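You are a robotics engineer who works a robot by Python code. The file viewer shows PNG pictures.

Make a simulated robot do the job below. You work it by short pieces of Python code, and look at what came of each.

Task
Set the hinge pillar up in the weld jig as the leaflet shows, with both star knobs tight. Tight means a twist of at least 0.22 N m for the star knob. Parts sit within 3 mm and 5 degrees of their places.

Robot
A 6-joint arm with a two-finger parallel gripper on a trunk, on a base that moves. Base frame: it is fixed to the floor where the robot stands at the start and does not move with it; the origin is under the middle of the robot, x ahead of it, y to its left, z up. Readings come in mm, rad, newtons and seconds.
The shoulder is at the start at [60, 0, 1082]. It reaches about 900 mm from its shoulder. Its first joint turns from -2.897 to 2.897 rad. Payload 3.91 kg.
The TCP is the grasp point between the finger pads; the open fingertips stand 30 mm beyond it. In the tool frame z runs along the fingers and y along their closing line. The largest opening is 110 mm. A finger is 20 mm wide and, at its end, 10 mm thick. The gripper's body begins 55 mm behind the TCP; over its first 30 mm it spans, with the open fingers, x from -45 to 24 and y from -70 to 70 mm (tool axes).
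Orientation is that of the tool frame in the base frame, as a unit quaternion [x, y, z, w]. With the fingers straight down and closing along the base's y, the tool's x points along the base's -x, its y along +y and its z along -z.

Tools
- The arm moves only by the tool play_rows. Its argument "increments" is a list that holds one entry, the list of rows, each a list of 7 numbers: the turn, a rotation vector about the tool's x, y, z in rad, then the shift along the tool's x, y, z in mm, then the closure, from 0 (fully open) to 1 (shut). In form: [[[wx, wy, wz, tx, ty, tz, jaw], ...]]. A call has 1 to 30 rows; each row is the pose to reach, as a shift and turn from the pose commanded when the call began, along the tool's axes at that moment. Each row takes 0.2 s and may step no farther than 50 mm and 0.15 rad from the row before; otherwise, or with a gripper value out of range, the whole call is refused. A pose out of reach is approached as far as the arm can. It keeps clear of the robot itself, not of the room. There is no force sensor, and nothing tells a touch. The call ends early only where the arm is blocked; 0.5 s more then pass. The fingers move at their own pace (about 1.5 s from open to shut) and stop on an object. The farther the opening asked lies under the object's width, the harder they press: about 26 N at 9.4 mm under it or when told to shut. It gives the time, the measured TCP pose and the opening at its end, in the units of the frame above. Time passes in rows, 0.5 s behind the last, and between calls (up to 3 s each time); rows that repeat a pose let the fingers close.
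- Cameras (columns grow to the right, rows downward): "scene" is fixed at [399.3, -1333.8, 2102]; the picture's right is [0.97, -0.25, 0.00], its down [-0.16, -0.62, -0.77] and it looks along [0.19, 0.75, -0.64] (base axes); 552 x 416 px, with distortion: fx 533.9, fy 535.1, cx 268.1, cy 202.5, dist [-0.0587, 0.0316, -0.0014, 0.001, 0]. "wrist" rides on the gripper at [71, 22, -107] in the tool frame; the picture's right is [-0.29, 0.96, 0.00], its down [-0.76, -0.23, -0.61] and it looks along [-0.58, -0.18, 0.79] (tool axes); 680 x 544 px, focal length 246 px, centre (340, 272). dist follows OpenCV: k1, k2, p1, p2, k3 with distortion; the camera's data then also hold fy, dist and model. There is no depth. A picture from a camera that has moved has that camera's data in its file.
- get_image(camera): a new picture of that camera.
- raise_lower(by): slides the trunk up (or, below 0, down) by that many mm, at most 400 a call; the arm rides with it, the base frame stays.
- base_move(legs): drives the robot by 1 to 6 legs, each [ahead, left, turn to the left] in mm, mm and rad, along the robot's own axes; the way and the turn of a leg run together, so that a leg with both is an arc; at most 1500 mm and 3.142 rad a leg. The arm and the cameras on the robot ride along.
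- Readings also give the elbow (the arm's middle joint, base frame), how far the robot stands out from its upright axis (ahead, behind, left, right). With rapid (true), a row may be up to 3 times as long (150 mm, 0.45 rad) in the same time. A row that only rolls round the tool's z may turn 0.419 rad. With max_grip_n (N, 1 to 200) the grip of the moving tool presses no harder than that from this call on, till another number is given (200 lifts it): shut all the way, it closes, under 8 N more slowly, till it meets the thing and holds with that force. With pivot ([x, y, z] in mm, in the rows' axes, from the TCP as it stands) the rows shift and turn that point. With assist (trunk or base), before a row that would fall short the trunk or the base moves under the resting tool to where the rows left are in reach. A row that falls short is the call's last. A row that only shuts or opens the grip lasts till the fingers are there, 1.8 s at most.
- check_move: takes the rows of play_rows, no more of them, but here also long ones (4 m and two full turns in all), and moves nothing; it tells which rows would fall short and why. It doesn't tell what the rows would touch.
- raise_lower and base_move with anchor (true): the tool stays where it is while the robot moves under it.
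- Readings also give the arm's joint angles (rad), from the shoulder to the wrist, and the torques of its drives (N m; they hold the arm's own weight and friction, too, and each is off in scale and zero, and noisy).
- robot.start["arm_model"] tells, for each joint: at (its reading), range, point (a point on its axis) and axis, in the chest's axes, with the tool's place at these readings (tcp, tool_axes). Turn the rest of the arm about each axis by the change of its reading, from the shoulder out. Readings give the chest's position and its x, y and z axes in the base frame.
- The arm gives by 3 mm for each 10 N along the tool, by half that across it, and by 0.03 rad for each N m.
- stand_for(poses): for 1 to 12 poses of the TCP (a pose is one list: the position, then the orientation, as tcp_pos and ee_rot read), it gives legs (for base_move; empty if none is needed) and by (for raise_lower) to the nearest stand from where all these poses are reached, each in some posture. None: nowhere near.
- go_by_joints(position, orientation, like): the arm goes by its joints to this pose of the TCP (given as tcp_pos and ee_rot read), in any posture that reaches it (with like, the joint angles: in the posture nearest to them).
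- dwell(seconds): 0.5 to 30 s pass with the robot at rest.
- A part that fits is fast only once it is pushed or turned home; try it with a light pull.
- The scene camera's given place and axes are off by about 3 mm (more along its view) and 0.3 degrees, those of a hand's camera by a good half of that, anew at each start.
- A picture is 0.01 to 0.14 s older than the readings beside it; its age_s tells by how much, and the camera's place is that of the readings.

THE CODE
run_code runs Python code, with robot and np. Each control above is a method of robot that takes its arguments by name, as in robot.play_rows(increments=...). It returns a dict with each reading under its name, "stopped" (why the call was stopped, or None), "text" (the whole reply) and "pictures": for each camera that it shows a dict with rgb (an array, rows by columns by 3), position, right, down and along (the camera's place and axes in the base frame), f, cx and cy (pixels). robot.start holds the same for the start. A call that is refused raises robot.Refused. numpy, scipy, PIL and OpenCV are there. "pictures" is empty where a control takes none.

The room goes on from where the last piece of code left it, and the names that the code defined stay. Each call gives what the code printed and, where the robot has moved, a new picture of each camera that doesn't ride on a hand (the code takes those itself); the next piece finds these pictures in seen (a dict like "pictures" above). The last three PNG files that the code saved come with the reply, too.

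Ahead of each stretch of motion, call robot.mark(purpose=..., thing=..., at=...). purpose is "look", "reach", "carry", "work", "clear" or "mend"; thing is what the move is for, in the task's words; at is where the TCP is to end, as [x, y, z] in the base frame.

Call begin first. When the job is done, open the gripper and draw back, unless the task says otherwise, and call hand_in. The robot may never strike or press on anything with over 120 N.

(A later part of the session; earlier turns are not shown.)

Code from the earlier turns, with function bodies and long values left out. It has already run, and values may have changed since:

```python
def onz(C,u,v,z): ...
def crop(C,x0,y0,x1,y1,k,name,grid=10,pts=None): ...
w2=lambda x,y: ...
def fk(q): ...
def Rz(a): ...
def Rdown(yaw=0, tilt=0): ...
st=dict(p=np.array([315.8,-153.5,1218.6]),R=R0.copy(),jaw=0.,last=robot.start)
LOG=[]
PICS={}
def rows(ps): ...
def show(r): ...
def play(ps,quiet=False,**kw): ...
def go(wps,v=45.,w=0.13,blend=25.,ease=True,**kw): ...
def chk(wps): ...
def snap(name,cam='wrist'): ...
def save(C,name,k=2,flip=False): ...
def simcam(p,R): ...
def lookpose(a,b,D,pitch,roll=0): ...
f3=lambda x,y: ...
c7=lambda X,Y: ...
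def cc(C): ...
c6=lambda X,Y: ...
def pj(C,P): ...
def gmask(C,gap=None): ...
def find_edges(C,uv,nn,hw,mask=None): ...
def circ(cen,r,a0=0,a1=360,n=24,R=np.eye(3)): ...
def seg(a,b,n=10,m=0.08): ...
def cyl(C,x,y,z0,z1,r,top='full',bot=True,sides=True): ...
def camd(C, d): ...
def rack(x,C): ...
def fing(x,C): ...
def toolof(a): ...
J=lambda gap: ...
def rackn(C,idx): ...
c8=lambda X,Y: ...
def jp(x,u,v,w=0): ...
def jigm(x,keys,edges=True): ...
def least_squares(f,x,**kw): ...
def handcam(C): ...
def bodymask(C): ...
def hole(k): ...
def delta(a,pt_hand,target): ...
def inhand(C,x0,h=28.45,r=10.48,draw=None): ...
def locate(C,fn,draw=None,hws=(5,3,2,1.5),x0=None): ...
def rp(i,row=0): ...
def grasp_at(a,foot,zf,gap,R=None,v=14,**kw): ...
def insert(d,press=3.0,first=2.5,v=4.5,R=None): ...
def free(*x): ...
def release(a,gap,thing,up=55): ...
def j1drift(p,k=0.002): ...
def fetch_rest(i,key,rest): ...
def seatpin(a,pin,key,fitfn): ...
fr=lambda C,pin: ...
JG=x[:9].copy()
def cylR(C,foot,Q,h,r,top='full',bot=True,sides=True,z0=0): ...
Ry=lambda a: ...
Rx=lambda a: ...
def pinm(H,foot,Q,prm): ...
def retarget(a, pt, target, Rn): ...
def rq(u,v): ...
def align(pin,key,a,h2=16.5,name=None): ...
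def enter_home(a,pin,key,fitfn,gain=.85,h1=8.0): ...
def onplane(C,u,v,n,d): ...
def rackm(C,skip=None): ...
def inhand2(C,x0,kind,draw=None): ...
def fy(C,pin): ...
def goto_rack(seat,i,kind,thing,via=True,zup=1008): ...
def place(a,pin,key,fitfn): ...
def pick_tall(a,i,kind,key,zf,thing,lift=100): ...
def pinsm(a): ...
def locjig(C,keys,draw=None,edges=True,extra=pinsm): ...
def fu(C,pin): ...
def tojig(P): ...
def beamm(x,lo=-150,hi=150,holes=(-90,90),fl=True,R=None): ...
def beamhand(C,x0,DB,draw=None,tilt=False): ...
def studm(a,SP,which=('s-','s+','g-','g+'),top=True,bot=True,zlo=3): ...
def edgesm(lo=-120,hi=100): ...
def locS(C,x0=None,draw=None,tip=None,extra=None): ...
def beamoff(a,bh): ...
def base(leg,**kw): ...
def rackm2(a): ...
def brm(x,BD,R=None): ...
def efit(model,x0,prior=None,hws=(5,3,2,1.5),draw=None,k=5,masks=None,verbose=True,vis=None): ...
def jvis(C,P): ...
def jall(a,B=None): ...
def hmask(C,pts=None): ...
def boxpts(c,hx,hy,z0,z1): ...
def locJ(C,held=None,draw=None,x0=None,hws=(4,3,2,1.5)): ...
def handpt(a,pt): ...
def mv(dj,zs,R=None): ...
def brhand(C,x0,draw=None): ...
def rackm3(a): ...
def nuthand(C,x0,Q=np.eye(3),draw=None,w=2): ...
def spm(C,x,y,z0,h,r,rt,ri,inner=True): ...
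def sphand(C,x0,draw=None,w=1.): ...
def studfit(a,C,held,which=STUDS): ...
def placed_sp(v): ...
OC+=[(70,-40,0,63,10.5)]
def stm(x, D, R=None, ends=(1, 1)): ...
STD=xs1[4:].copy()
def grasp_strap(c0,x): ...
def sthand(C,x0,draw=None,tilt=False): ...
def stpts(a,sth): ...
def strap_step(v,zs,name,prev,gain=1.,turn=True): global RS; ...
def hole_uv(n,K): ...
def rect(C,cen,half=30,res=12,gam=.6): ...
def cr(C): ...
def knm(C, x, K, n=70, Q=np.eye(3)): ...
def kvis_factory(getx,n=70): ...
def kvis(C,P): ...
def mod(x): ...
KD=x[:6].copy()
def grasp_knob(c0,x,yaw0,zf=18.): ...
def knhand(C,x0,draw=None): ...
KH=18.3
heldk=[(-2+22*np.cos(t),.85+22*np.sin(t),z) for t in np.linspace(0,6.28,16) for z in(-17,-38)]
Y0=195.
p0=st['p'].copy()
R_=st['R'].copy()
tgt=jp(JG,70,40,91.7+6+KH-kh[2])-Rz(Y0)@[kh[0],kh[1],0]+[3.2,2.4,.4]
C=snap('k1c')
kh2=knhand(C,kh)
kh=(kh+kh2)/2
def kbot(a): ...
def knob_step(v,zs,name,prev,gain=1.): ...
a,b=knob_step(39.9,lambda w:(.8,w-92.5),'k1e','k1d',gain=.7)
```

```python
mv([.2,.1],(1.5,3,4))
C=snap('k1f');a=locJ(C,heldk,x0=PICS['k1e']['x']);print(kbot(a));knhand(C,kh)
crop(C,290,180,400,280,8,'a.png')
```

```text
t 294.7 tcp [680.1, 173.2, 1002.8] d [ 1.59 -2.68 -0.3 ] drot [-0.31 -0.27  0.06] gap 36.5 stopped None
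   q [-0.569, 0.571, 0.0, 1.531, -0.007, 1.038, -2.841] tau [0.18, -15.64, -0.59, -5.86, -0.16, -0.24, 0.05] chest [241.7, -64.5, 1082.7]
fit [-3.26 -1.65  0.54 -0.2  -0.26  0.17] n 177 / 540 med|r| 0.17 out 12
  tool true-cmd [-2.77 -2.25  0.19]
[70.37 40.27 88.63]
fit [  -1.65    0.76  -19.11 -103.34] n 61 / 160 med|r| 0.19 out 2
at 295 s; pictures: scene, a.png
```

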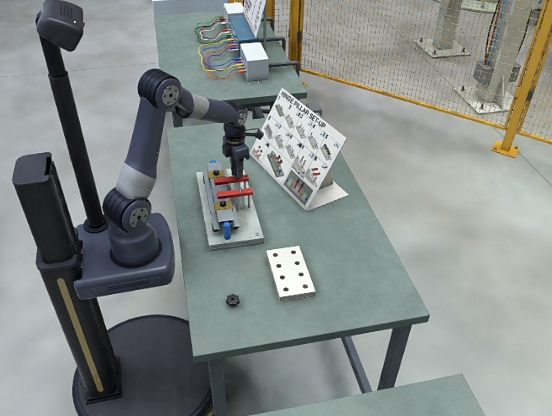

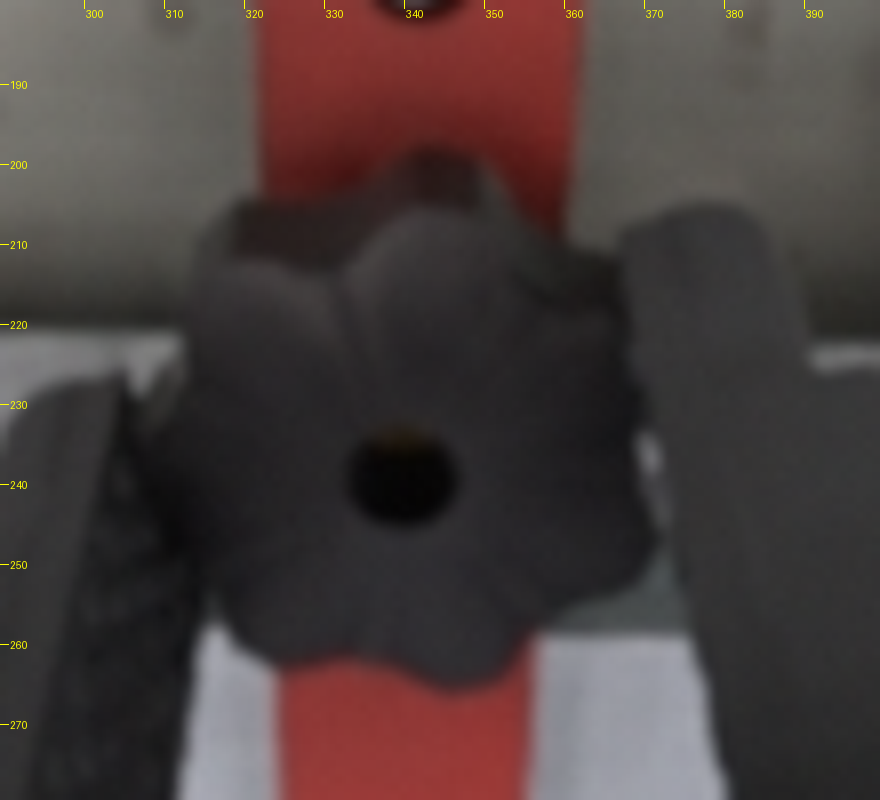

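```python
def lag():return st['last']['tcp_pos'][2]-st['p'][2]
for i in range(3):
    mv([0,0],(2,3.5))
    if lag()>.8:break
C=snap('k1g');a=locJ(C,heldk,x0=PICS['k1f']['x']);print(kbot(a));knhand(C,kh)
crop(C,290,180,400,280,8,'a.png')
```

```text
t 295.4 tcp [679.7, 173.2, 999.8] d [ 1.19 -2.68  0.2 ] drot [-0.3  -0.39  0.06] gap 36.5 stopped None
   q [-0.571, 0.576, 0.0, 1.538, -0.007, 1.025, -2.838] tau [-0.26, -15.38, -0.6, -5.29, -0.04, -0.21, 0.06] chest [241.8, -64.5, 1082.7]
t 296.0 tcp [678.2, 173.3, 997.5] d [-0.31 -2.58  1.4 ] drot [-0.3  -0.39  0.06] gap 36.5 stopped None
   q [-0.569, 0.578, 0.0, 1.543, -0.007, 1.018, -2.841] tau [-1.16, -14.25, -0.62, -4.51, 0.27, 0.0, 0.03] chest [241.8, -64.5, 1082.7]
fit [-4.04 -2.33  1.02 -0.09 -0.31  0.15] n 171 / 540 med|r| 0.15 out 6
  tool true-cmd [-3.46 -2.69  0.61]
[69.73 39.87 82.05]
fit [  -1.72    0.78  -19.12 -103.62] n 59 / 160 med|r| 0.13 out 1
at 296 s; pictures: scene, a.png
```

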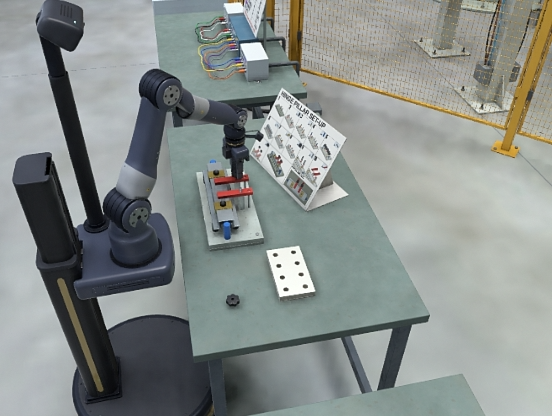

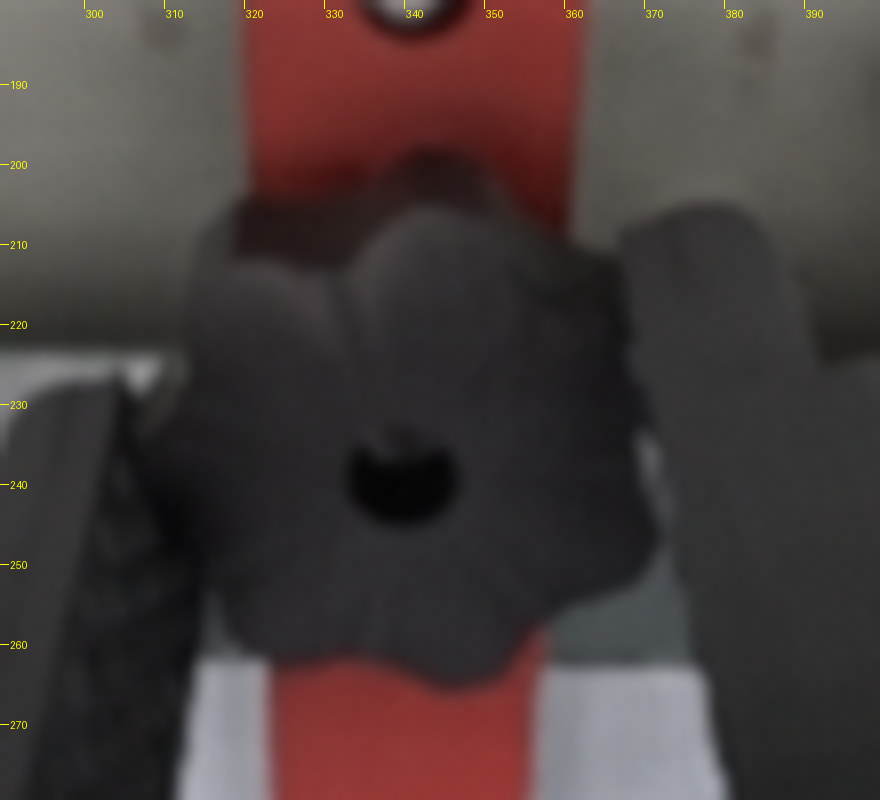

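```python
def rawrows(L,**kw):
    # L: list of (clockwise deg, down mm, jaw) from the pose commanded now
    r=robot.play_rows(increments=[[[0,0,float(np.radians(a)),0,0,float(z),float(j)] for a,z,j in L]],**kw)
    a,z,j=L[-1];st['yaw']-=a;st['R']=Rdown(st['yaw']);st['p']=st['p']-[0,0,z];st['jaw']=j;st['last']=r
    LOG.append((st['p'].copy(),st['R'].copy(),st['jaw'],{k:v for k,v in r.items() if k!='pictures'}));show(r)
    if r['stopped']:print(r['text']);raise RuntimeError('stopped')
    return r
def ramp(A,step):
    n=int(np.ceil(abs(A)/step+1));w=np.ones(n)
    if n>2:w[0]=w[-1]=.5
    return np.cumsum(w)/w.sum()
def klook(name,prev=None,held=True,draw=None):
    C=snap(name);yw=st['yaw'];o=np.array([-1.6,-2.3,0])+Rz(yw)@[1.7,-.8,0]
    a=locJ(C,heldk,x0=np.r_[o[:2],0,0,0,0],draw=draw,hws=(6,4,3,2,1.5));k_=knhand(C,kh) if held else None
    print('yaw',yw,'knob bottom',kbot(a));return a
robot.mark(purpose='work',thing='first star knob',at=[float(v) for v in st['p']-[0,0,6]])
try:
    rawrows([(0,1.2,1.)]+[(167.14*s,1.2+.6*s,1.) for s in ramp(167.14,17)])
except robot.Refused as e:
    print('refused',e)
else:
    a=klook('k1h',draw='f.png');save(PICS['k1h'],'a.png')
```

```text
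t 298.8 tcp [678.9, 172.8, 995.7] d [ 0.39 -3.08  1.4 ] drot [-0.22 -0.06  0.52] gap 36.2 stopped None
   q [-0.569, 0.583, 0.0, 1.536, -0.005, 1.025, 0.068] tau [0.04, -12.6, -0.66, -4.26, 0.08, -0.09, 0.06] chest [241.4, -64.7, 1082.7]
fit [ 0.09 -4.35  1.86 -0.31 -0.18  1.64] n 145 / 540 med|r| 0.20 out 4
  tool true-cmd [ 0.02 -2.84  2.02]
fit [  -1.5     0.74  -19.4  -103.87] n 57 / 160 med|r| 0.17 out 1
yaw 27.860000000000014 knob bottom [69.36 39.67 81.64]
at 299 s; pictures: scene, f.png, a.png
```

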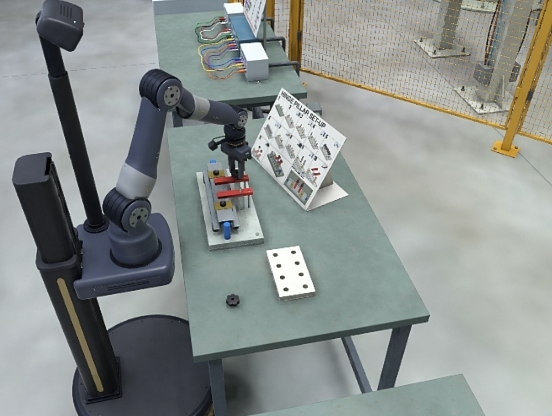

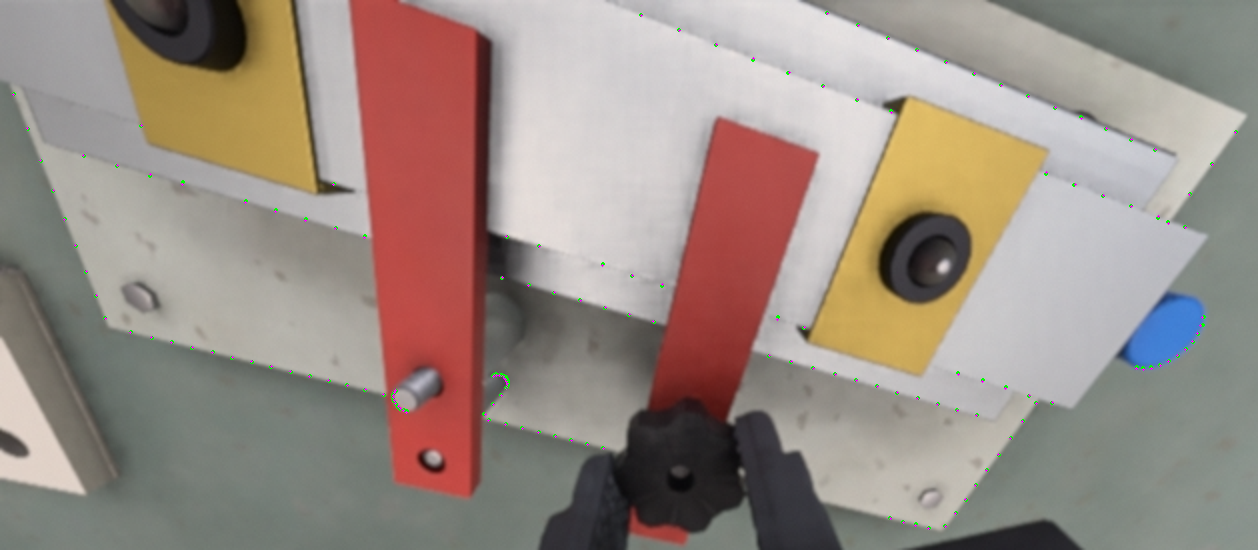

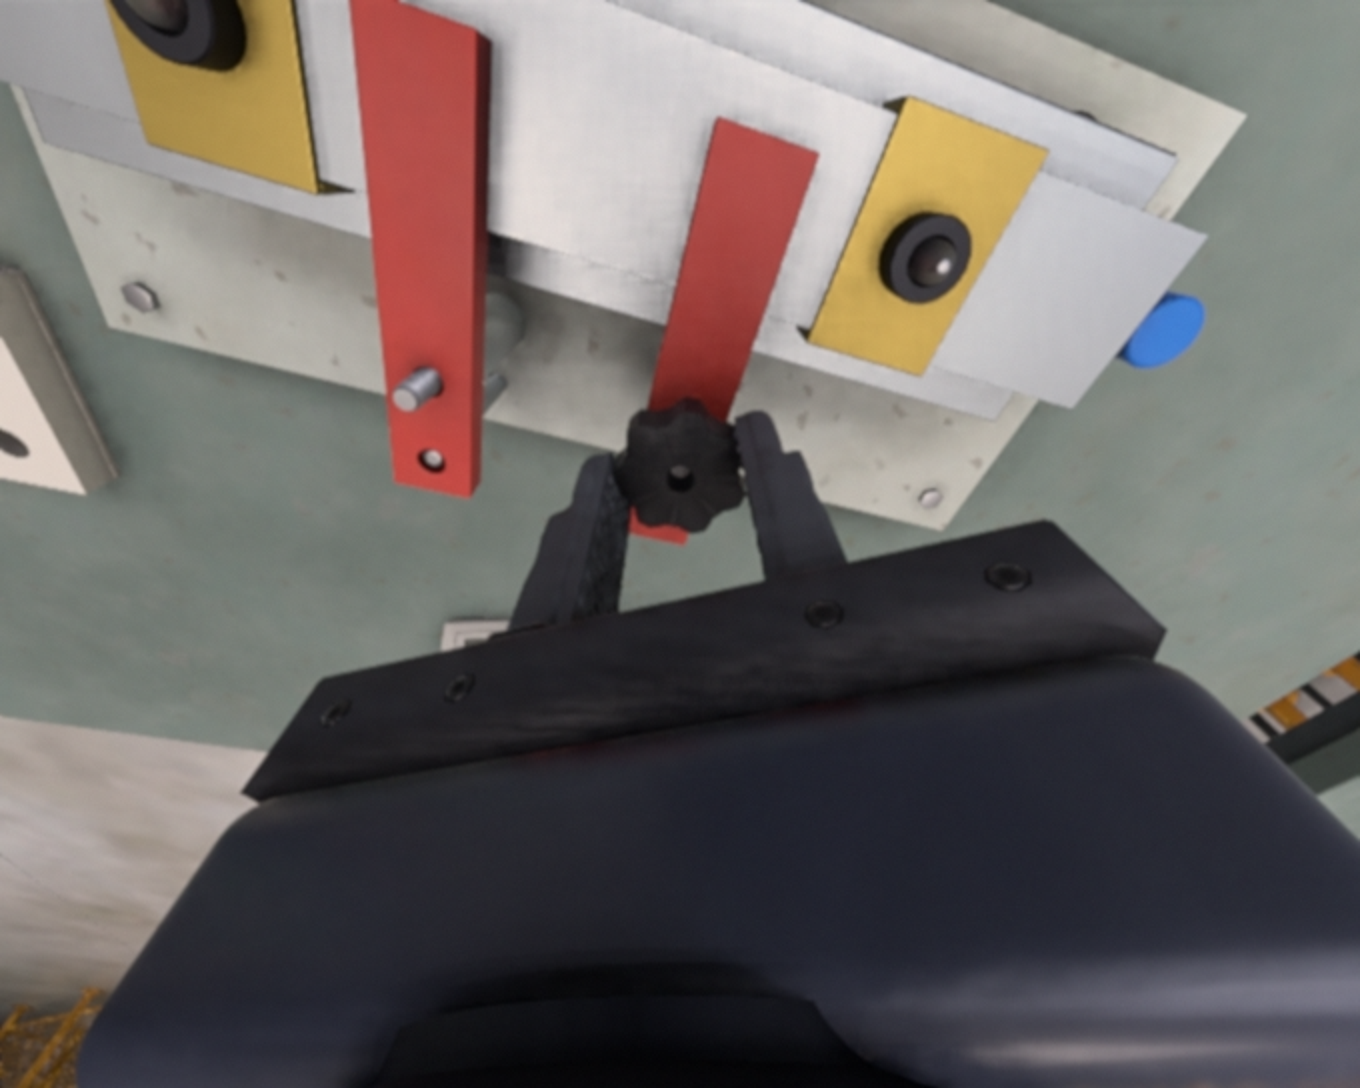

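```python
rawrows([(167.14*s,.6*s,1.) for s in ramp(167.14,19)])
a=klook('k1i',draw='f.png');crop(PICS['k1i'],290,180,400,280,8,'a.png')
```

```text
t 301.2 tcp [679.2, 173.1, 995.8] d [ 0.69 -2.78  2.1 ] drot [-0.21 -0.08  0.24] gap 36.2 stopped None
   q [-0.567, 0.583, 0.0, 1.539, -0.002, 1.018, 2.988] tau [0.48, -12.81, -0.69, -4.17, 0.08, -0.16, 0.02] chest [241.4, -64.6, 1082.7]
fit [-4.39 -3.68  1.99  0.08 -0.29  0.43] n 140 / 540 med|r| 0.11 out 5
  tool true-cmd [-3.63 -4.03  1.6 ]
fit [  -1.58    0.75  -19.05 -104.27] n 55 / 160 med|r| 0.12 out 0
yaw -139.27999999999997 knob bottom [69.5  39.49 80.64]
at 301 s; pictures: scene, f.png, a.png
```

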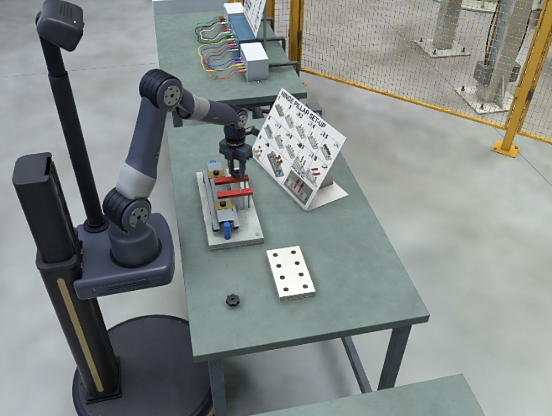

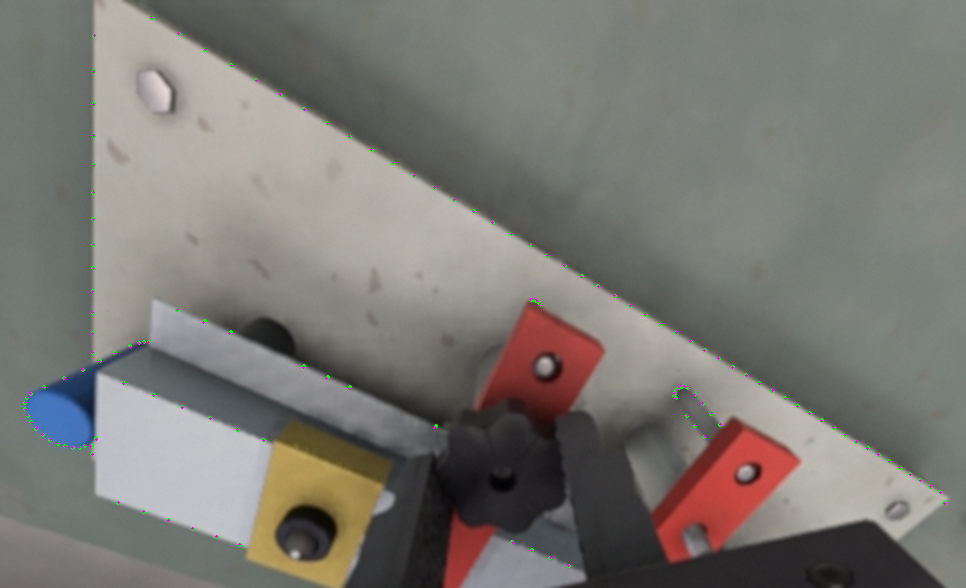

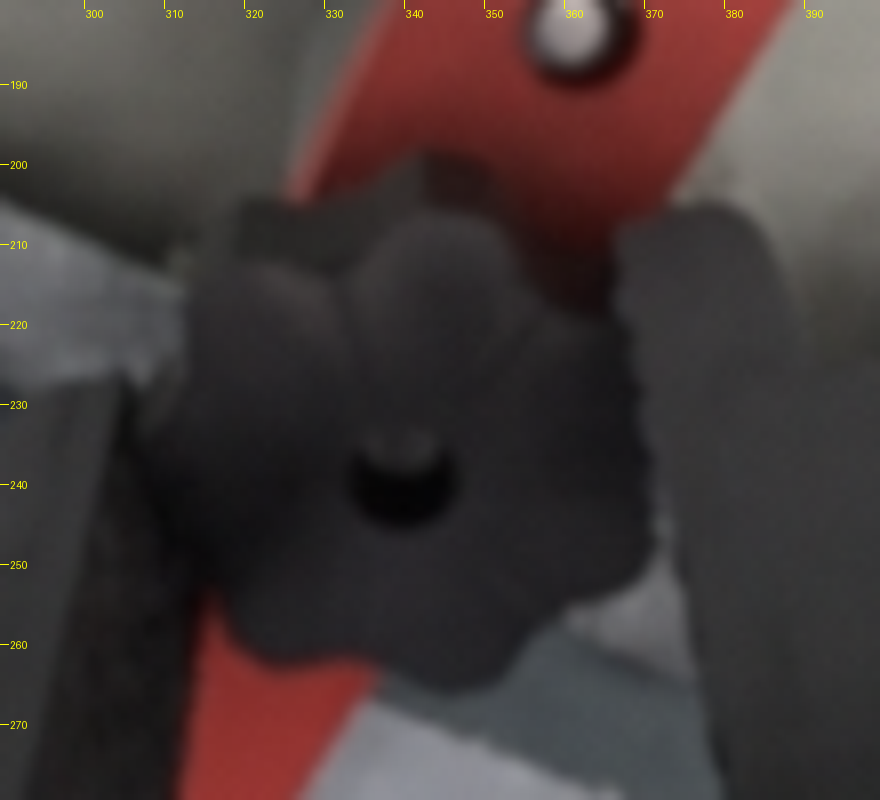

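```python
LOBE=360/14*13
def rewind(back=LOBE,up=0.):
    L=[(0,-up,1.)] if up>0 else []
    L+=[(0,-up,J(52))]+[(-back*s,-up,J(52)) for s in ramp(back,23.5)]
    L+=[(-back,-up,J(52)),(-back,-up,1.)]
    return rawrows(L)
def stroke(A,dz=None,step=19):
    dz=A/360*1.3 if dz is None else dz
    return rawrows([(A*s,dz*s,1.) for s in ramp(A,step)])
def ktop(name,x0=None):
    # knob's place in the jig, from the jig and the knob's own outline
    C=snap(name);yw=st['yaw'];o=np.array([-1.6,-2.5,0])+Rz(yw)@[1.7,-.8,0]
    a=locJ(C,heldk,x0=np.r_[o[:2],0,0,0,0],hws=(6,4,3,2,1.5))
    best=None
    for ph in(-103,-103+360/14):
        H=handcam(C);x0=np.r_[kh[:3],ph]
        y=efit(lambda y:[(H,knm(H,y,KD))],x0,prior=lambda y:(y[2]-x0[2])*.2,vis=kvis,masks=[bodymask(H)],hws=(4,3,2,1.5),verbose=False)
        P,T=[np.vstack(z) for z in zip(*knm(H,y,KD))];uv=pj(H,P);t=pj(H,P+.1*T)-uv;t/=np.linalg.norm(t,axis=1)[:,None];nn=np.c_[-t[:,1],t[:,0]]
        E,wt=find_edges(H,uv,nn,2,bodymask(H));wt=wt*kvis(H,P);sc=(wt*np.exp(-(((uv-E)*nn).sum(1)/.5)**2)).sum()
        if best is None or sc>best[0]:best=(sc,y)
    y=best[1];b=handpt(a,y[:3]-[0,0,KH]);print('yaw %.1f'%yw,'in hand',y,'score %.0f'%best[0],'bottom',b);return a,y,b
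rewind(up=2.0)
a,y,b=ktop('k1j')
```

```text
t 306.3 tcp [679.2, 173.2, 996.2] d [ 0.69 -2.68  0.5 ] drot [-0.21 -0.14  0.4 ] gap 36.1 stopped None
   q [-0.567, 0.581, 0.0, 1.539, -0.005, 1.019, -2.848] tau [0.39, -14.75, -0.63, -5.41, -0.13, -0.16, 0.01] chest [241.6, -64.5, 1082.7]
fit [-3.64 -1.6   0.18 -0.21 -0.19  0.46] n 173 / 540 med|r| 0.15 out 6
  tool true-cmd [-3.3  -2.59 -0.08]
yaw 195.0 in hand [ -1.62   0.83 -19.26 -78.58] score 46 bottom [69.72 39.81 80.67]
at 306 s; pictures: scene
```

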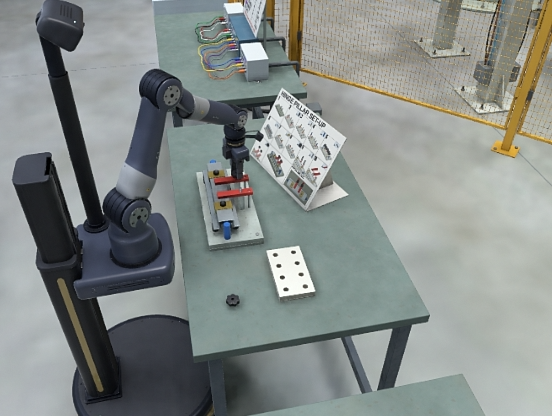

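```python
stroke(LOBE-2)
a,y,b=ktop('k1k')
```

```text
t 310.5 tcp [678.8, 172.3, 994.2] d [ 0.29 -3.58 -0.3 ] drot [-0.15  0.07  0.24] gap 35.9 stopped None
   q [-0.567, 0.583, 0.0, 1.541, -0.002, 1.018, 2.951] tau [-0.7, -14.83, -0.64, -4.46, 0.18, 0.24, 0.08] chest [241.9, -64.6, 1082.7]
fit [-4.77 -3.16  0.34  0.01 -0.34  0.77] n 140 / 540 med|r| 0.13 out 7
  tool true-cmd [-3.71 -4.02 -0.06]
yaw -137.3 in hand [ -1.54   0.77 -19.33 -79.01] score 34 bottom [69.29 39.38 79.42]
at 310 s; pictures: scene
```

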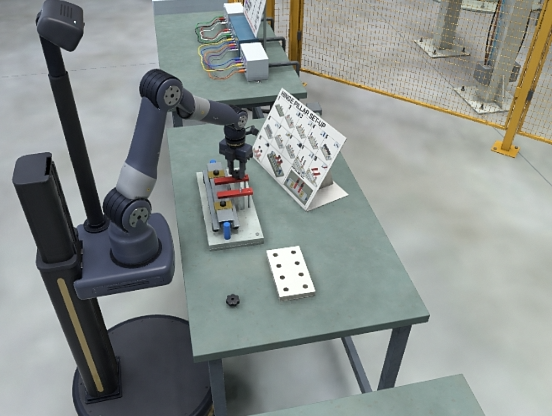

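```python
rewind(LOBE-1.5)
stroke(LOBE-1.5)
a,y,b=ktop('k1l')
C=PICS['k1h'];a=C['true']
for v in(40,-40):
    x=efit(lambda x:[(a,stm(x,STD))],np.r_[jp(JG,70,v,75.7),JG[3]],masks=[hmask(C,heldk)],hws=(3,2,1.5));print(tojig(x[:3]))
```

```text
t 315.3 tcp [678.7, 172.3, 993.9] d [ 0.19 -3.58 -0.6 ] drot [-0.44 -0.18  0.37] gap 36.1 stopped None
   q [-0.569, 0.583, 0.0, 1.541, -0.009, 1.016, -2.852] tau [0.43, -16.08, -0.67, -5.95, -0.15, -0.23, 0.03] chest [241.7, -64.4, 1082.7]
t 319.5 tcp [680.6, 171.8, 993.0] d [ 2.09 -4.08 -0.3 ] drot [-0.21 -0.08  0.35] gap 36.1 stopped None
   q [-0.567, 0.586, 0.0, 1.541, -0.003, 1.014, 2.953] tau [0.48, -16.13, -0.6, -5.76, -0.12, -0.38, 0.07] chest [241.7, -64.4, 1082.7]
fit [-4.95 -3.06 -0.04  0.03 -0.32  1.06] n 136 / 540 med|r| 0.11 out 5
  tool true-cmd [-3.75 -4.24 -0.43]
yaw -137.3 in hand [  -1.84    0.79  -18.73 -102.44] score 39 bottom [69.46 39.39 78.45]
fit [677.78 172.15 952.54  -2.46] n 35 / 104 med|r| 0.14 out 0
[70.41 39.22 75.14]
fit [674.29  92.55 952.92  -2.8 ] n 89 / 104 med|r| 0.23 out 6
[ 70.68 -40.46  75.52]
at 319 s; pictures: scene
```

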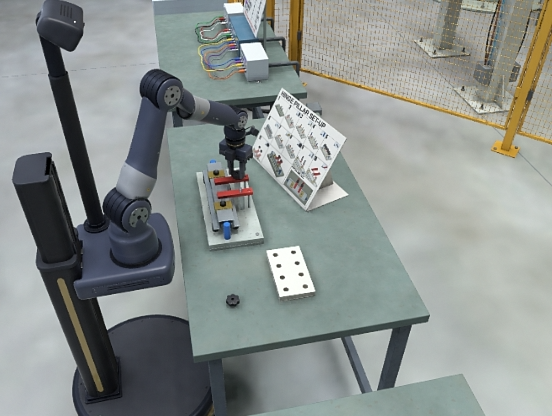

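```python
def tq():return st['last']['joint torques'][-1]
def pieces(As,lim=.2):
    for A in As:
        stroke(A,step=16)
        if abs(tq()-.04)>lim:return True
    return False
rewind(LOBE-.5)
print(pieces([167,83,83.8]))
a,y,b=ktop('k1m')
```

```text
t 324.2 tcp [680.8, 172.2, 993.5] d [ 2.29 -3.68  0.2 ] drot [-0.45 -0.07  0.05] gap 36.3 stopped None
   q [-0.567, 0.588, 0.0, 1.541, -0.005, 1.014, -2.868] tau [-0.69, -16.33, -0.65, -5.08, 0.24, 0.19, 0.05] chest [242.0, -64.5, 1082.7]
t 327.0 tcp [678.9, 171.9, 992.2] d [ 0.39 -3.98 -0.5 ] drot [-0.28  0.16  0.04] gap 36.3 stopped None
   q [-0.569, 0.59, 0.0, 1.541, -0.005, 1.018, 0.047] tau [-0.94, -15.96, -0.65, -6.52, 0.14, -0.42, 0.07] chest [241.7, -64.7, 1082.7]
t 328.8 tcp [679.0, 172.4, 991.9] d [ 0.49 -3.48 -0.5 ] drot [-0.2   0.1   0.16] gap 36.2 stopped None
   q [-0.569, 0.588, 0.0, 1.543, -0.005, 1.012, 1.496] tau [0.92, -16.03, -0.62, -6.17, -0.1, -0.2, 0.09] chest [241.8, -64.3, 1082.7]
t 330.5 tcp [680.2, 173.1, 991.9] d [ 1.69 -2.78 -0.19] drot [-0.19  0.17  0.  ] gap 36.2 stopped None
   q [-0.567, 0.592, 0.0, 1.538, -0.002, 1.016, 2.957] tau [-0.07, -15.79, -0.68, -4.96, -0.22, -0.43, 0.06] chest [241.7, -64.6, 1082.8]
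False
fit [-3.95 -2.84 -0.77 -0.07 -0.1   0.74] n 142 / 540 med|r| 0.11 out 7
  tool true-cmd [-3.35 -3.83 -0.85]
yaw -137.3 in hand [ -1.1    0.77 -18.69 -74.74] score 36 bottom [69.18 39.21 76.85]
at 330 s; pictures: scene
```

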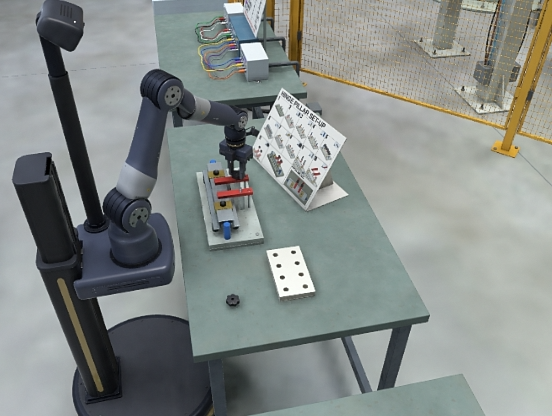

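```python
def stroke(A,dz=None,step=19):
    dz=A/360*1.45 if dz is None else dz
    return rawrows([(A*s,dz*s,1.) for s in ramp(A,step)])
rewind(LOBE+1.5)
print(pieces([67,67,67,67,67]))
a,y,b=ktop('k1n')
```

```text
t 335.4 tcp [679.9, 172.2, 992.0] d [ 1.39 -3.68 -0.09] drot [-0.3  -0.28  0.26] gap 36.9 stopped None
   q [-0.569, 0.588, 0.0, 1.545, -0.007, 1.009, -2.904] tau [-0.36, -16.68, -0.63, -6.32, 0.07, -0.65, 0.07] chest [241.6, -64.7, 1082.7]
t 337.0 tcp [680.1, 172.5, 991.8] d [ 1.59 -3.38 -0.03] drot [-0.36  0.04  0.35] gap 36.8 stopped None
   q [-0.567, 0.59, 0.0, 1.541, -0.003, 1.014, -1.74] tau [0.78, -16.57, -0.63, -5.96, -0.03, -0.31, 0.0] chest [241.7, -64.4, 1082.7]
t 338.5 tcp [680.3, 172.7, 991.6] d [ 1.79 -3.18  0.04] drot [-0.45 -0.15  0.6 ] gap 36.3 stopped None
   q [-0.571, 0.59, 0.0, 1.543, -0.01, 1.009, -0.567] tau [0.36, -16.29, -0.62, -5.87, -0.08, -0.13, 0.24] chest [241.7, -64.4, 1082.7]
t 340.1 tcp [679.7, 172.3, 992.3] d [ 1.19 -3.58  1.01] drot [-0.35 -0.11  1.02] gap 36.9 stopped None
   q [-0.567, 0.592, 0.0, 1.541, -0.007, 1.011, 0.59] tau [-0.17, -15.19, -0.67, -4.74, 0.39, 0.08, 0.48] chest [241.7, -64.5, 1082.8]
True
fit [-0.9  -4.54 -0.65 -0.34 -0.44  1.33] n 164 / 540 med|r| 0.24 out 8
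  tool true-cmd [ 0.48 -3.54  0.03]
yaw -2.5 in hand [  -2.2     0.72  -18.92 -104.06] score 35 bottom [69.69 39.91 76.67]
at 340 s; pictures: scene
```

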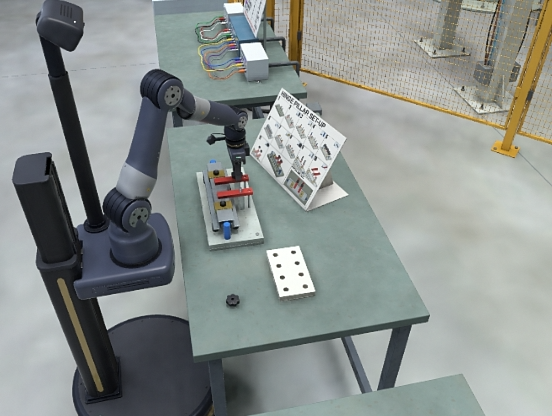

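```python
rawrows([(0,-1.5,1.),(0,-3.5,1.)])
a,y,b=ktop('k1o');save(PICS['k1o'],'a.png')
```

```text
t 340.8 tcp [679.6, 172.3, 992.3] d [ 1.09 -3.58 -2.49] drot [-0.46 -0.1   0.56] gap 36.9 stopped None
   q [-0.569, 0.588, 0.0, 1.543, -0.007, 1.011, 0.599] tau [-0.37, -20.06, -0.62, -6.5, 0.66, 0.22, 0.21] chest [242.6, -63.6, 1082.8]
fit [-0.73 -3.9  -4.21 -0.39 -0.4   0.8 ] n 170 / 540 med|r| 0.23 out 6
  tool true-cmd [ 0.36 -3.65 -3.55]
yaw -2.5 in hand [  -2.13    0.75  -18.9  -103.84] score 34 bottom [69.62 39.82 76.62]
at 341 s; pictures: scene, a.png
```

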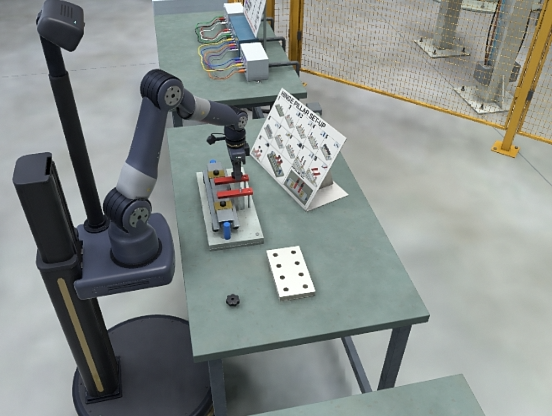

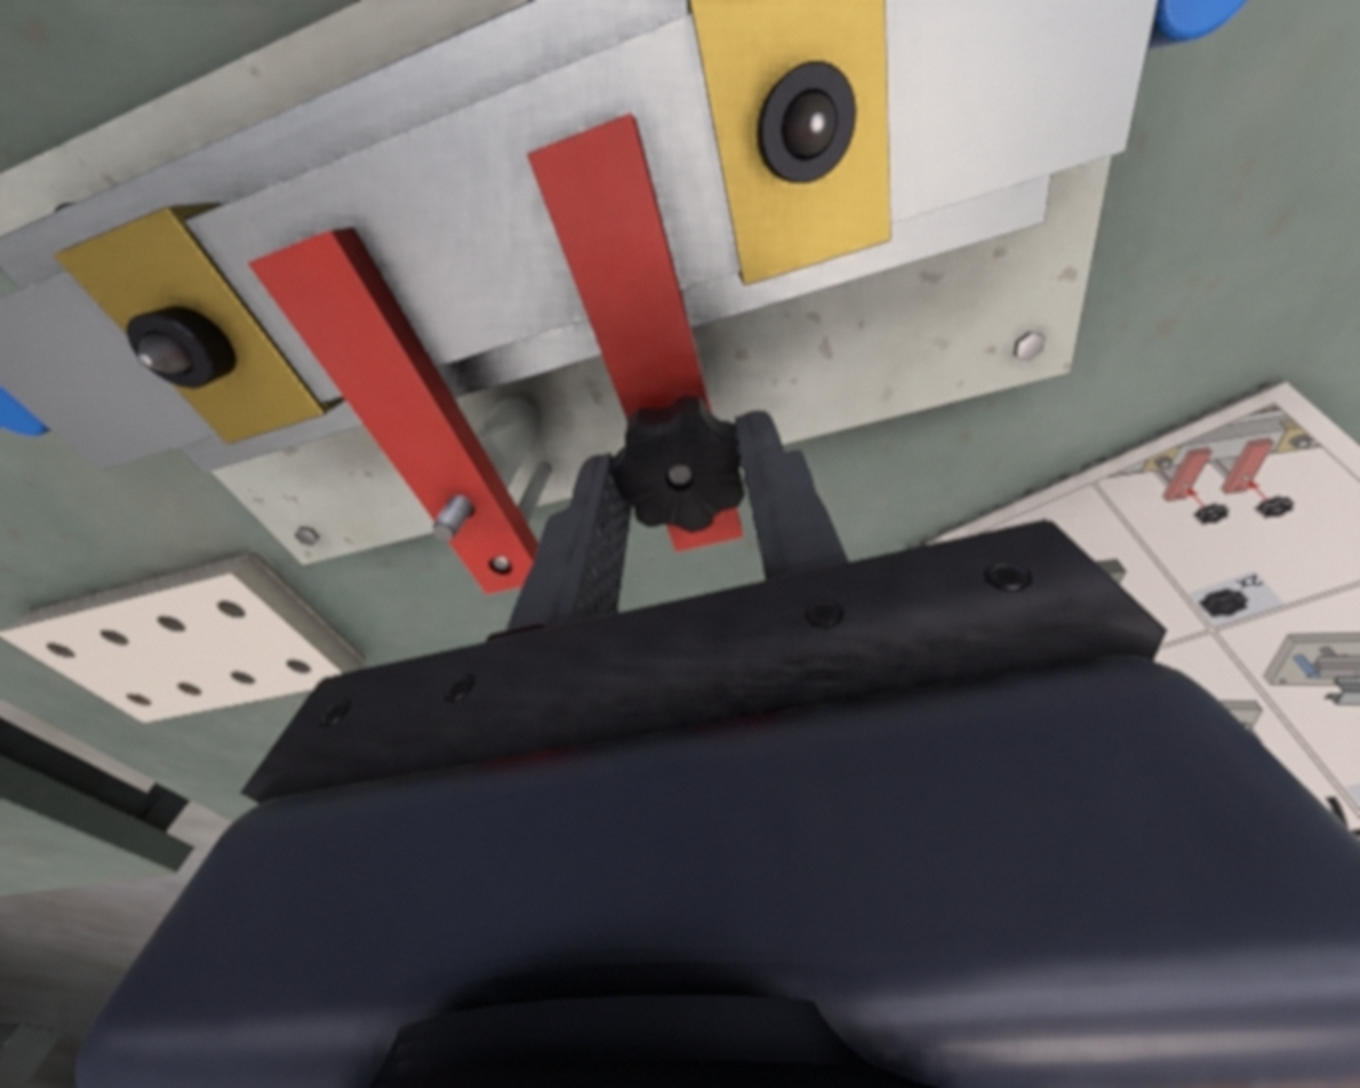

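```python
robot.mark(purpose='clear',thing='first star knob',at=[float(st['p'][0]),float(st['p'][1]),1025.])
rawrows([(0,3,1.),(0,3,J(54))])
p0=st['p'].copy()
RK=Rdown(102.6)
tgt=np.array([561.,-295.5,915.])
robot.mark(purpose='reach',thing='second star knob',at=[561.,-295.5,887.])
go([(p0+[0,0,36],st['R'],J(54),22),((630,-60,1020),Rdown(50),J(56)),(tgt+[4,12,40],RK,J(56)),(tgt,RK,J(56),20)],w=0.14)
C=snap('k2a');c0=camd(cc(C),np.zeros(6))
uv=hole_uv('k2a',np.array([562.4,-299.7,869.]));p=onz(c0,*uv,869.);print(p)
x=efit(lambda y:[(c0,knm(c0,y,KD))],np.r_[p,25.4],prior=lambda y:(y[2]-869.1)*.5,vis=kvis,masks=[bodymask(C)],hws=(5,3,2,1.5),draw='f.png',k=8)
```

```text
t 341.6 tcp [679.4, 172.5, 992.4] d [ 0.89 -3.38  0.61] drot [-0.12 -0.11  0.22] gap 53.9 stopped None
   q [-0.567, 0.588, 0.0, 1.543, -0.003, 1.009, 0.6] tau [0.01, -15.25, -0.64, -5.44, -0.07, 0.04, -0.01] chest [242.2, -63.2, 1082.9]
t 346.0 tcp [562.7, -299.4, 915.9] d [ 1.7 -3.9  0.9] drot [-0.23 -0.11  0.31] gap 55.8 stopped None
   q [0.721, 0.564, 0.0, 1.923, -0.002, 0.648, -2.524] tau [-0.22, -13.71, -0.66, -3.18, -0.06, -0.14, 0.07] chest [241.6, -63.4, 1083.1]
[ 560.64 -297.99  869.  ]
fit [ 560.84 -297.7   868.05   25.13] n 91 / 160 med|r| 0.16 out 0
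at 346 s; pictures: scene, f.png
```

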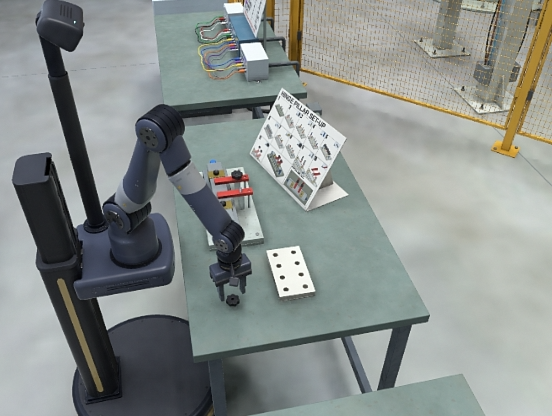

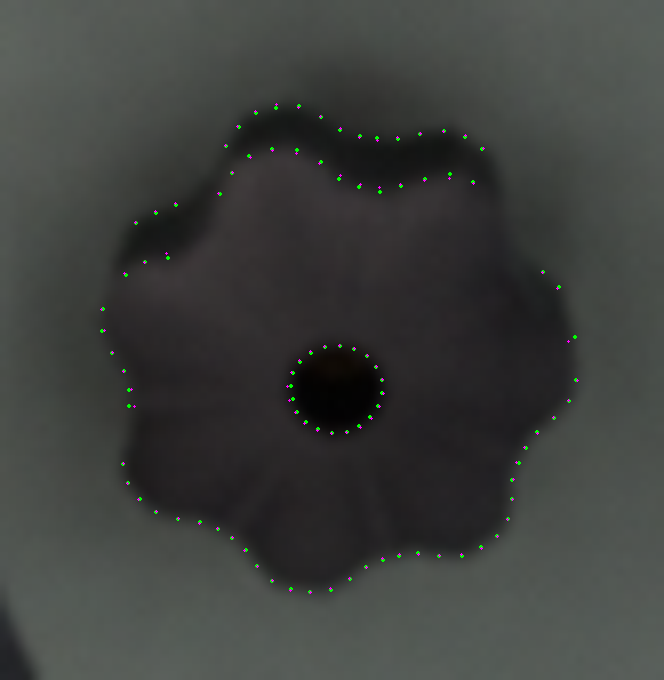

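```python
AX=np.array([-1.5,.86,0])
yw=grasp_knob(c0,x,102.6,zf=18.3)
C=snap('k2b');kh=knhand(C,np.array([-1.6,.86,-18.8,x[3]-yw]),draw='f.png')
```

```text
yaw 102.27448321515487 d [  0.36  -0.56 -28.65]
t 347.8 tcp [564.2, -299.1, 887.1] d [ 2.84 -3.04  0.75] drot [-0.23 -0.11  0.32] gap 35.9 stopped None
   q [0.719, 0.644, 0.0, 1.923, -0.003, 0.569, -2.515] tau [0.17, -13.86, -0.65, -3.03, -0.04, -0.06, 0.03] chest [241.7, -63.4, 1083.1]
fit [ -1.1    0.75 -18.3  -76.29] n 72 / 160 med|r| 0.15 out 1
at 348 s; pictures: scene, f.png
```

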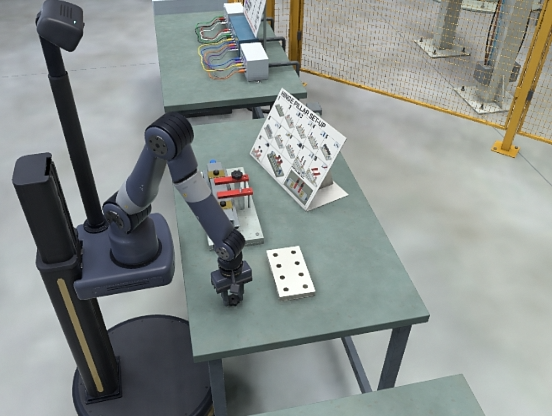

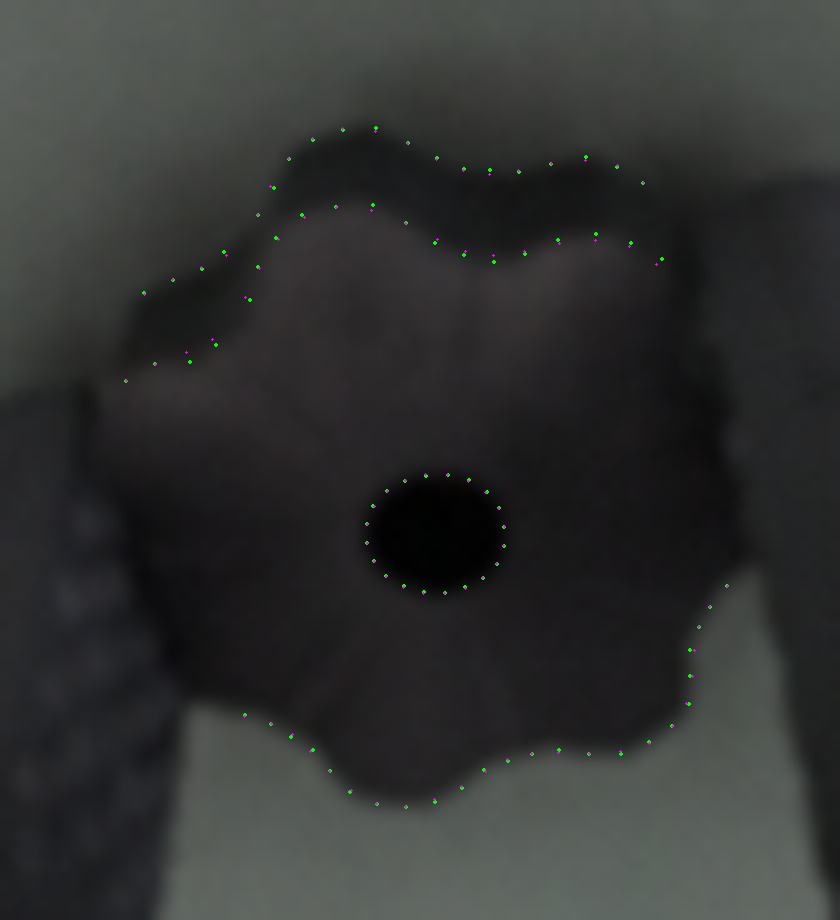

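```python
OC.append((70,40,80,95.5,21))
Y0=188.
p0=st['p'].copy();R_=st['R'].copy()
tgt=jp(JG,70,-40.3,91.7+5.5+KH-kh[2])-Rz(Y0)@[kh[0],kh[1],0]+[3.3,2.2,.6]
robot.mark(purpose='carry',thing='second star knob',at=[float(v) for v in tgt-[0,0,15]])
go([(p0+[0,0,60],R_,1.,28),((620,-110,1030),Rdown(145),1.),(tgt+[0,-8,26],Rdown(Y0),1.),(tgt,Rdown(Y0),1.,15)],w=0.14)
st['yaw']=Y0
C=snap('k2c');a=locJ(C,heldk,draw='f.png',x0=[-3.5,-2,-.2,-.25,-.3,.2]);kh2=knhand(C,kh);kh=(kh+kh2)/2;print(kbot(a))
```

```text
t 352.0 tcp [675.3, 90.6, 1012.2] d [-0.43 -4.94  0.4 ] drot [-0.09 -0.35  0.38] gap 35.9 stopped None
   q [-0.405, 0.463, 0.0, 1.669, -0.005, 1.005, -2.887] tau [0.45, -14.09, -0.63, -5.17, 0.0, -0.04, 0.0] chest [241.1, -63.1, 1082.2]
fit [-5.31 -1.3   0.63 -0.08 -0.58  0.35] n 171 / 540 med|r| 0.13 out 5
  tool true-cmd [-4.31 -1.9  -0.12]
fit [ -0.94   0.73 -18.55 -76.9 ] n 61 / 160 med|r| 0.13 out 2
[ 69.28 -40.07  97.57]
at 352 s; pictures: scene, f.png
```

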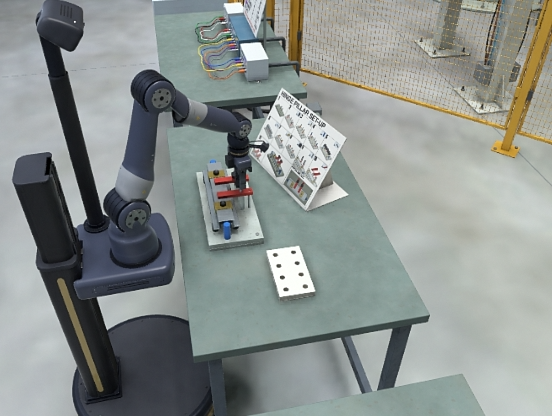

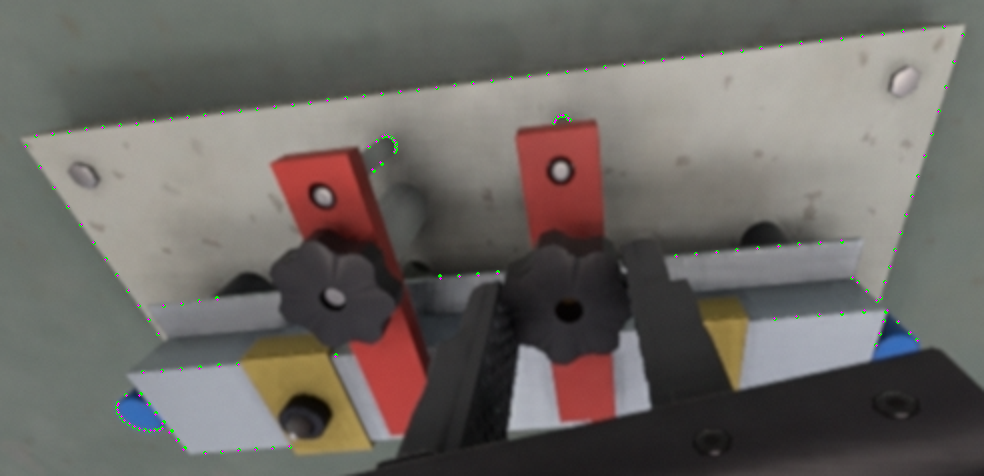

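```python
a,b=knob_step(-40.2,lambda w:(1,3,w-93.0),'k2d','k2c',gain=.7)
```

```text
t 353.1 tcp [677.5, 91.5, 1006.6] d [ 1.27 -3.92 -0.63] drot [-0.09 -0.35  0.38] gap 35.9 stopped None
   q [-0.403, 0.473, 0.0, 1.67, -0.005, 0.993, -2.889] tau [0.68, -13.52, -0.69, -5.36, -0.01, -0.15, -0.03] chest [241.1, -63.1, 1082.2]
fit [-4.7  -1.99  0.83 -0.1  -0.53  0.36] n 170 / 540 med|r| 0.12 out 5
  tool true-cmd [-3.79 -2.62  0.15]
knob bottom [ 70.31 -40.88  93.26]
at 353 s; pictures: scene
```

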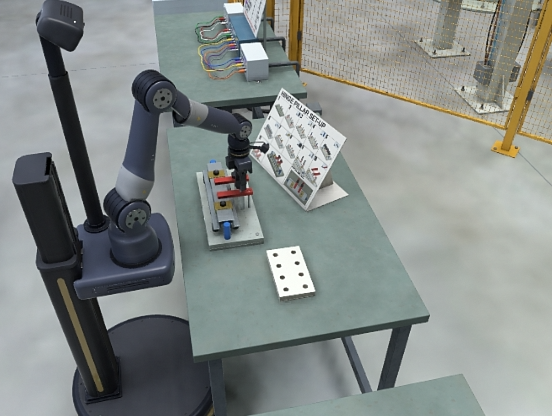

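```python
a,b=knob_step(-40.25,lambda w:(.4,1.5,3,w-88.8),'k2e','k2d',gain=.7);knhand(PICS['k2e'],kh)
```

```text
t 354.1 tcp [676.4, 93.0, 1003.8] d [ 0.36 -2.87  1.04] drot [-0.2  -0.36  0.26] gap 35.9 stopped None
   q [-0.405, 0.48, 0.0, 1.674, -0.005, 0.981, -2.887] tau [0.74, -13.5, -0.61, -5.22, -0.1, -0.32, -0.02] chest [241.1, -63.1, 1082.2]
fit [-4.45 -1.46  0.87 -0.11 -0.44  0.34] n 164 / 540 med|r| 0.10 out 3
  tool true-cmd [-3.7  -2.11  0.3 ]
knob bottom [ 70.1  -39.93  88.95]
fit [ -1.08   0.77 -18.3  -76.52] n 63 / 160 med|r| 0.15 out 4
at 354 s; pictures: scene
```

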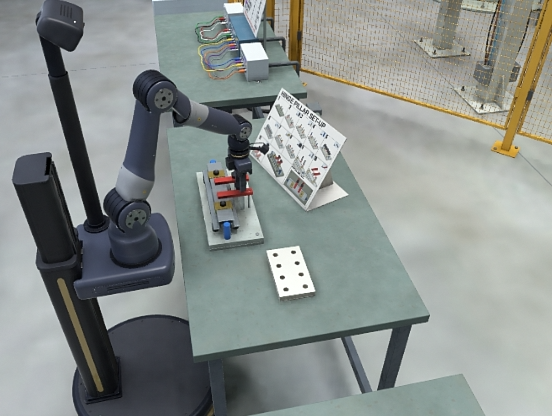

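```python
mv([-.1,-.15],(2,4.5,7,8.5))
a,y,b=ktop('k2f')
```

```text
t 354.9 tcp [677.1, 92.6, 995.7] d [ 1.17 -3.12  1.44] drot [-0.09 -0.35  0.26] gap 35.9 stopped None
   q [-0.403, 0.492, 0.0, 1.682, -0.002, 0.962, -2.89] tau [0.4, -11.4, -0.63, -4.62, -0.37, -0.39, 0.06] chest [240.7, -63.0, 1082.3]
fit [-4.55 -1.77  2.05  0.01 -0.33  0.38] n 165 / 540 med|r| 0.13 out 2
  tool true-cmd [-4.01 -2.24  1.63]
yaw 188.0 in hand [ -1.31   0.84 -17.97 -76.42] score 42 bottom [ 69.92 -40.2   82.23]
at 355 s; pictures: scene
```

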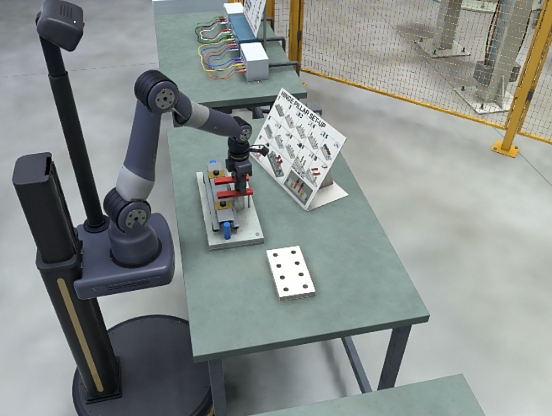

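```python
robot.mark(purpose='work',thing='second star knob',at=[float(v) for v in st['p']-[0,0,4]])
stroke(LOBE,dz=1.5)
a,y,b=ktop('k2g')
```

```text
t 359.1 tcp [676.5, 91.7, 995.2] d [ 0.57 -4.02  2.44] drot [0.   0.   0.26] gap 35.9 stopped None
   q [-0.403, 0.499, 0.0, 1.677, 0.0, 0.967, 2.944] tau [1.05, -11.89, -0.65, -4.7, -0.55, -0.75, 0.01] chest [241.7, -64.0, 1082.6]
fit [-4.14 -1.31  2.34 -0.04  0.04  1.05] n 129 / 540 med|r| 0.12 out 10
  tool true-cmd [-3.81 -2.68  2.4 ]
yaw -146.3 in hand [ -1.09   0.78 -18.34 -76.17] score 37 bottom [ 69.8  -40.06  81.12]
at 359 s; pictures: scene
```

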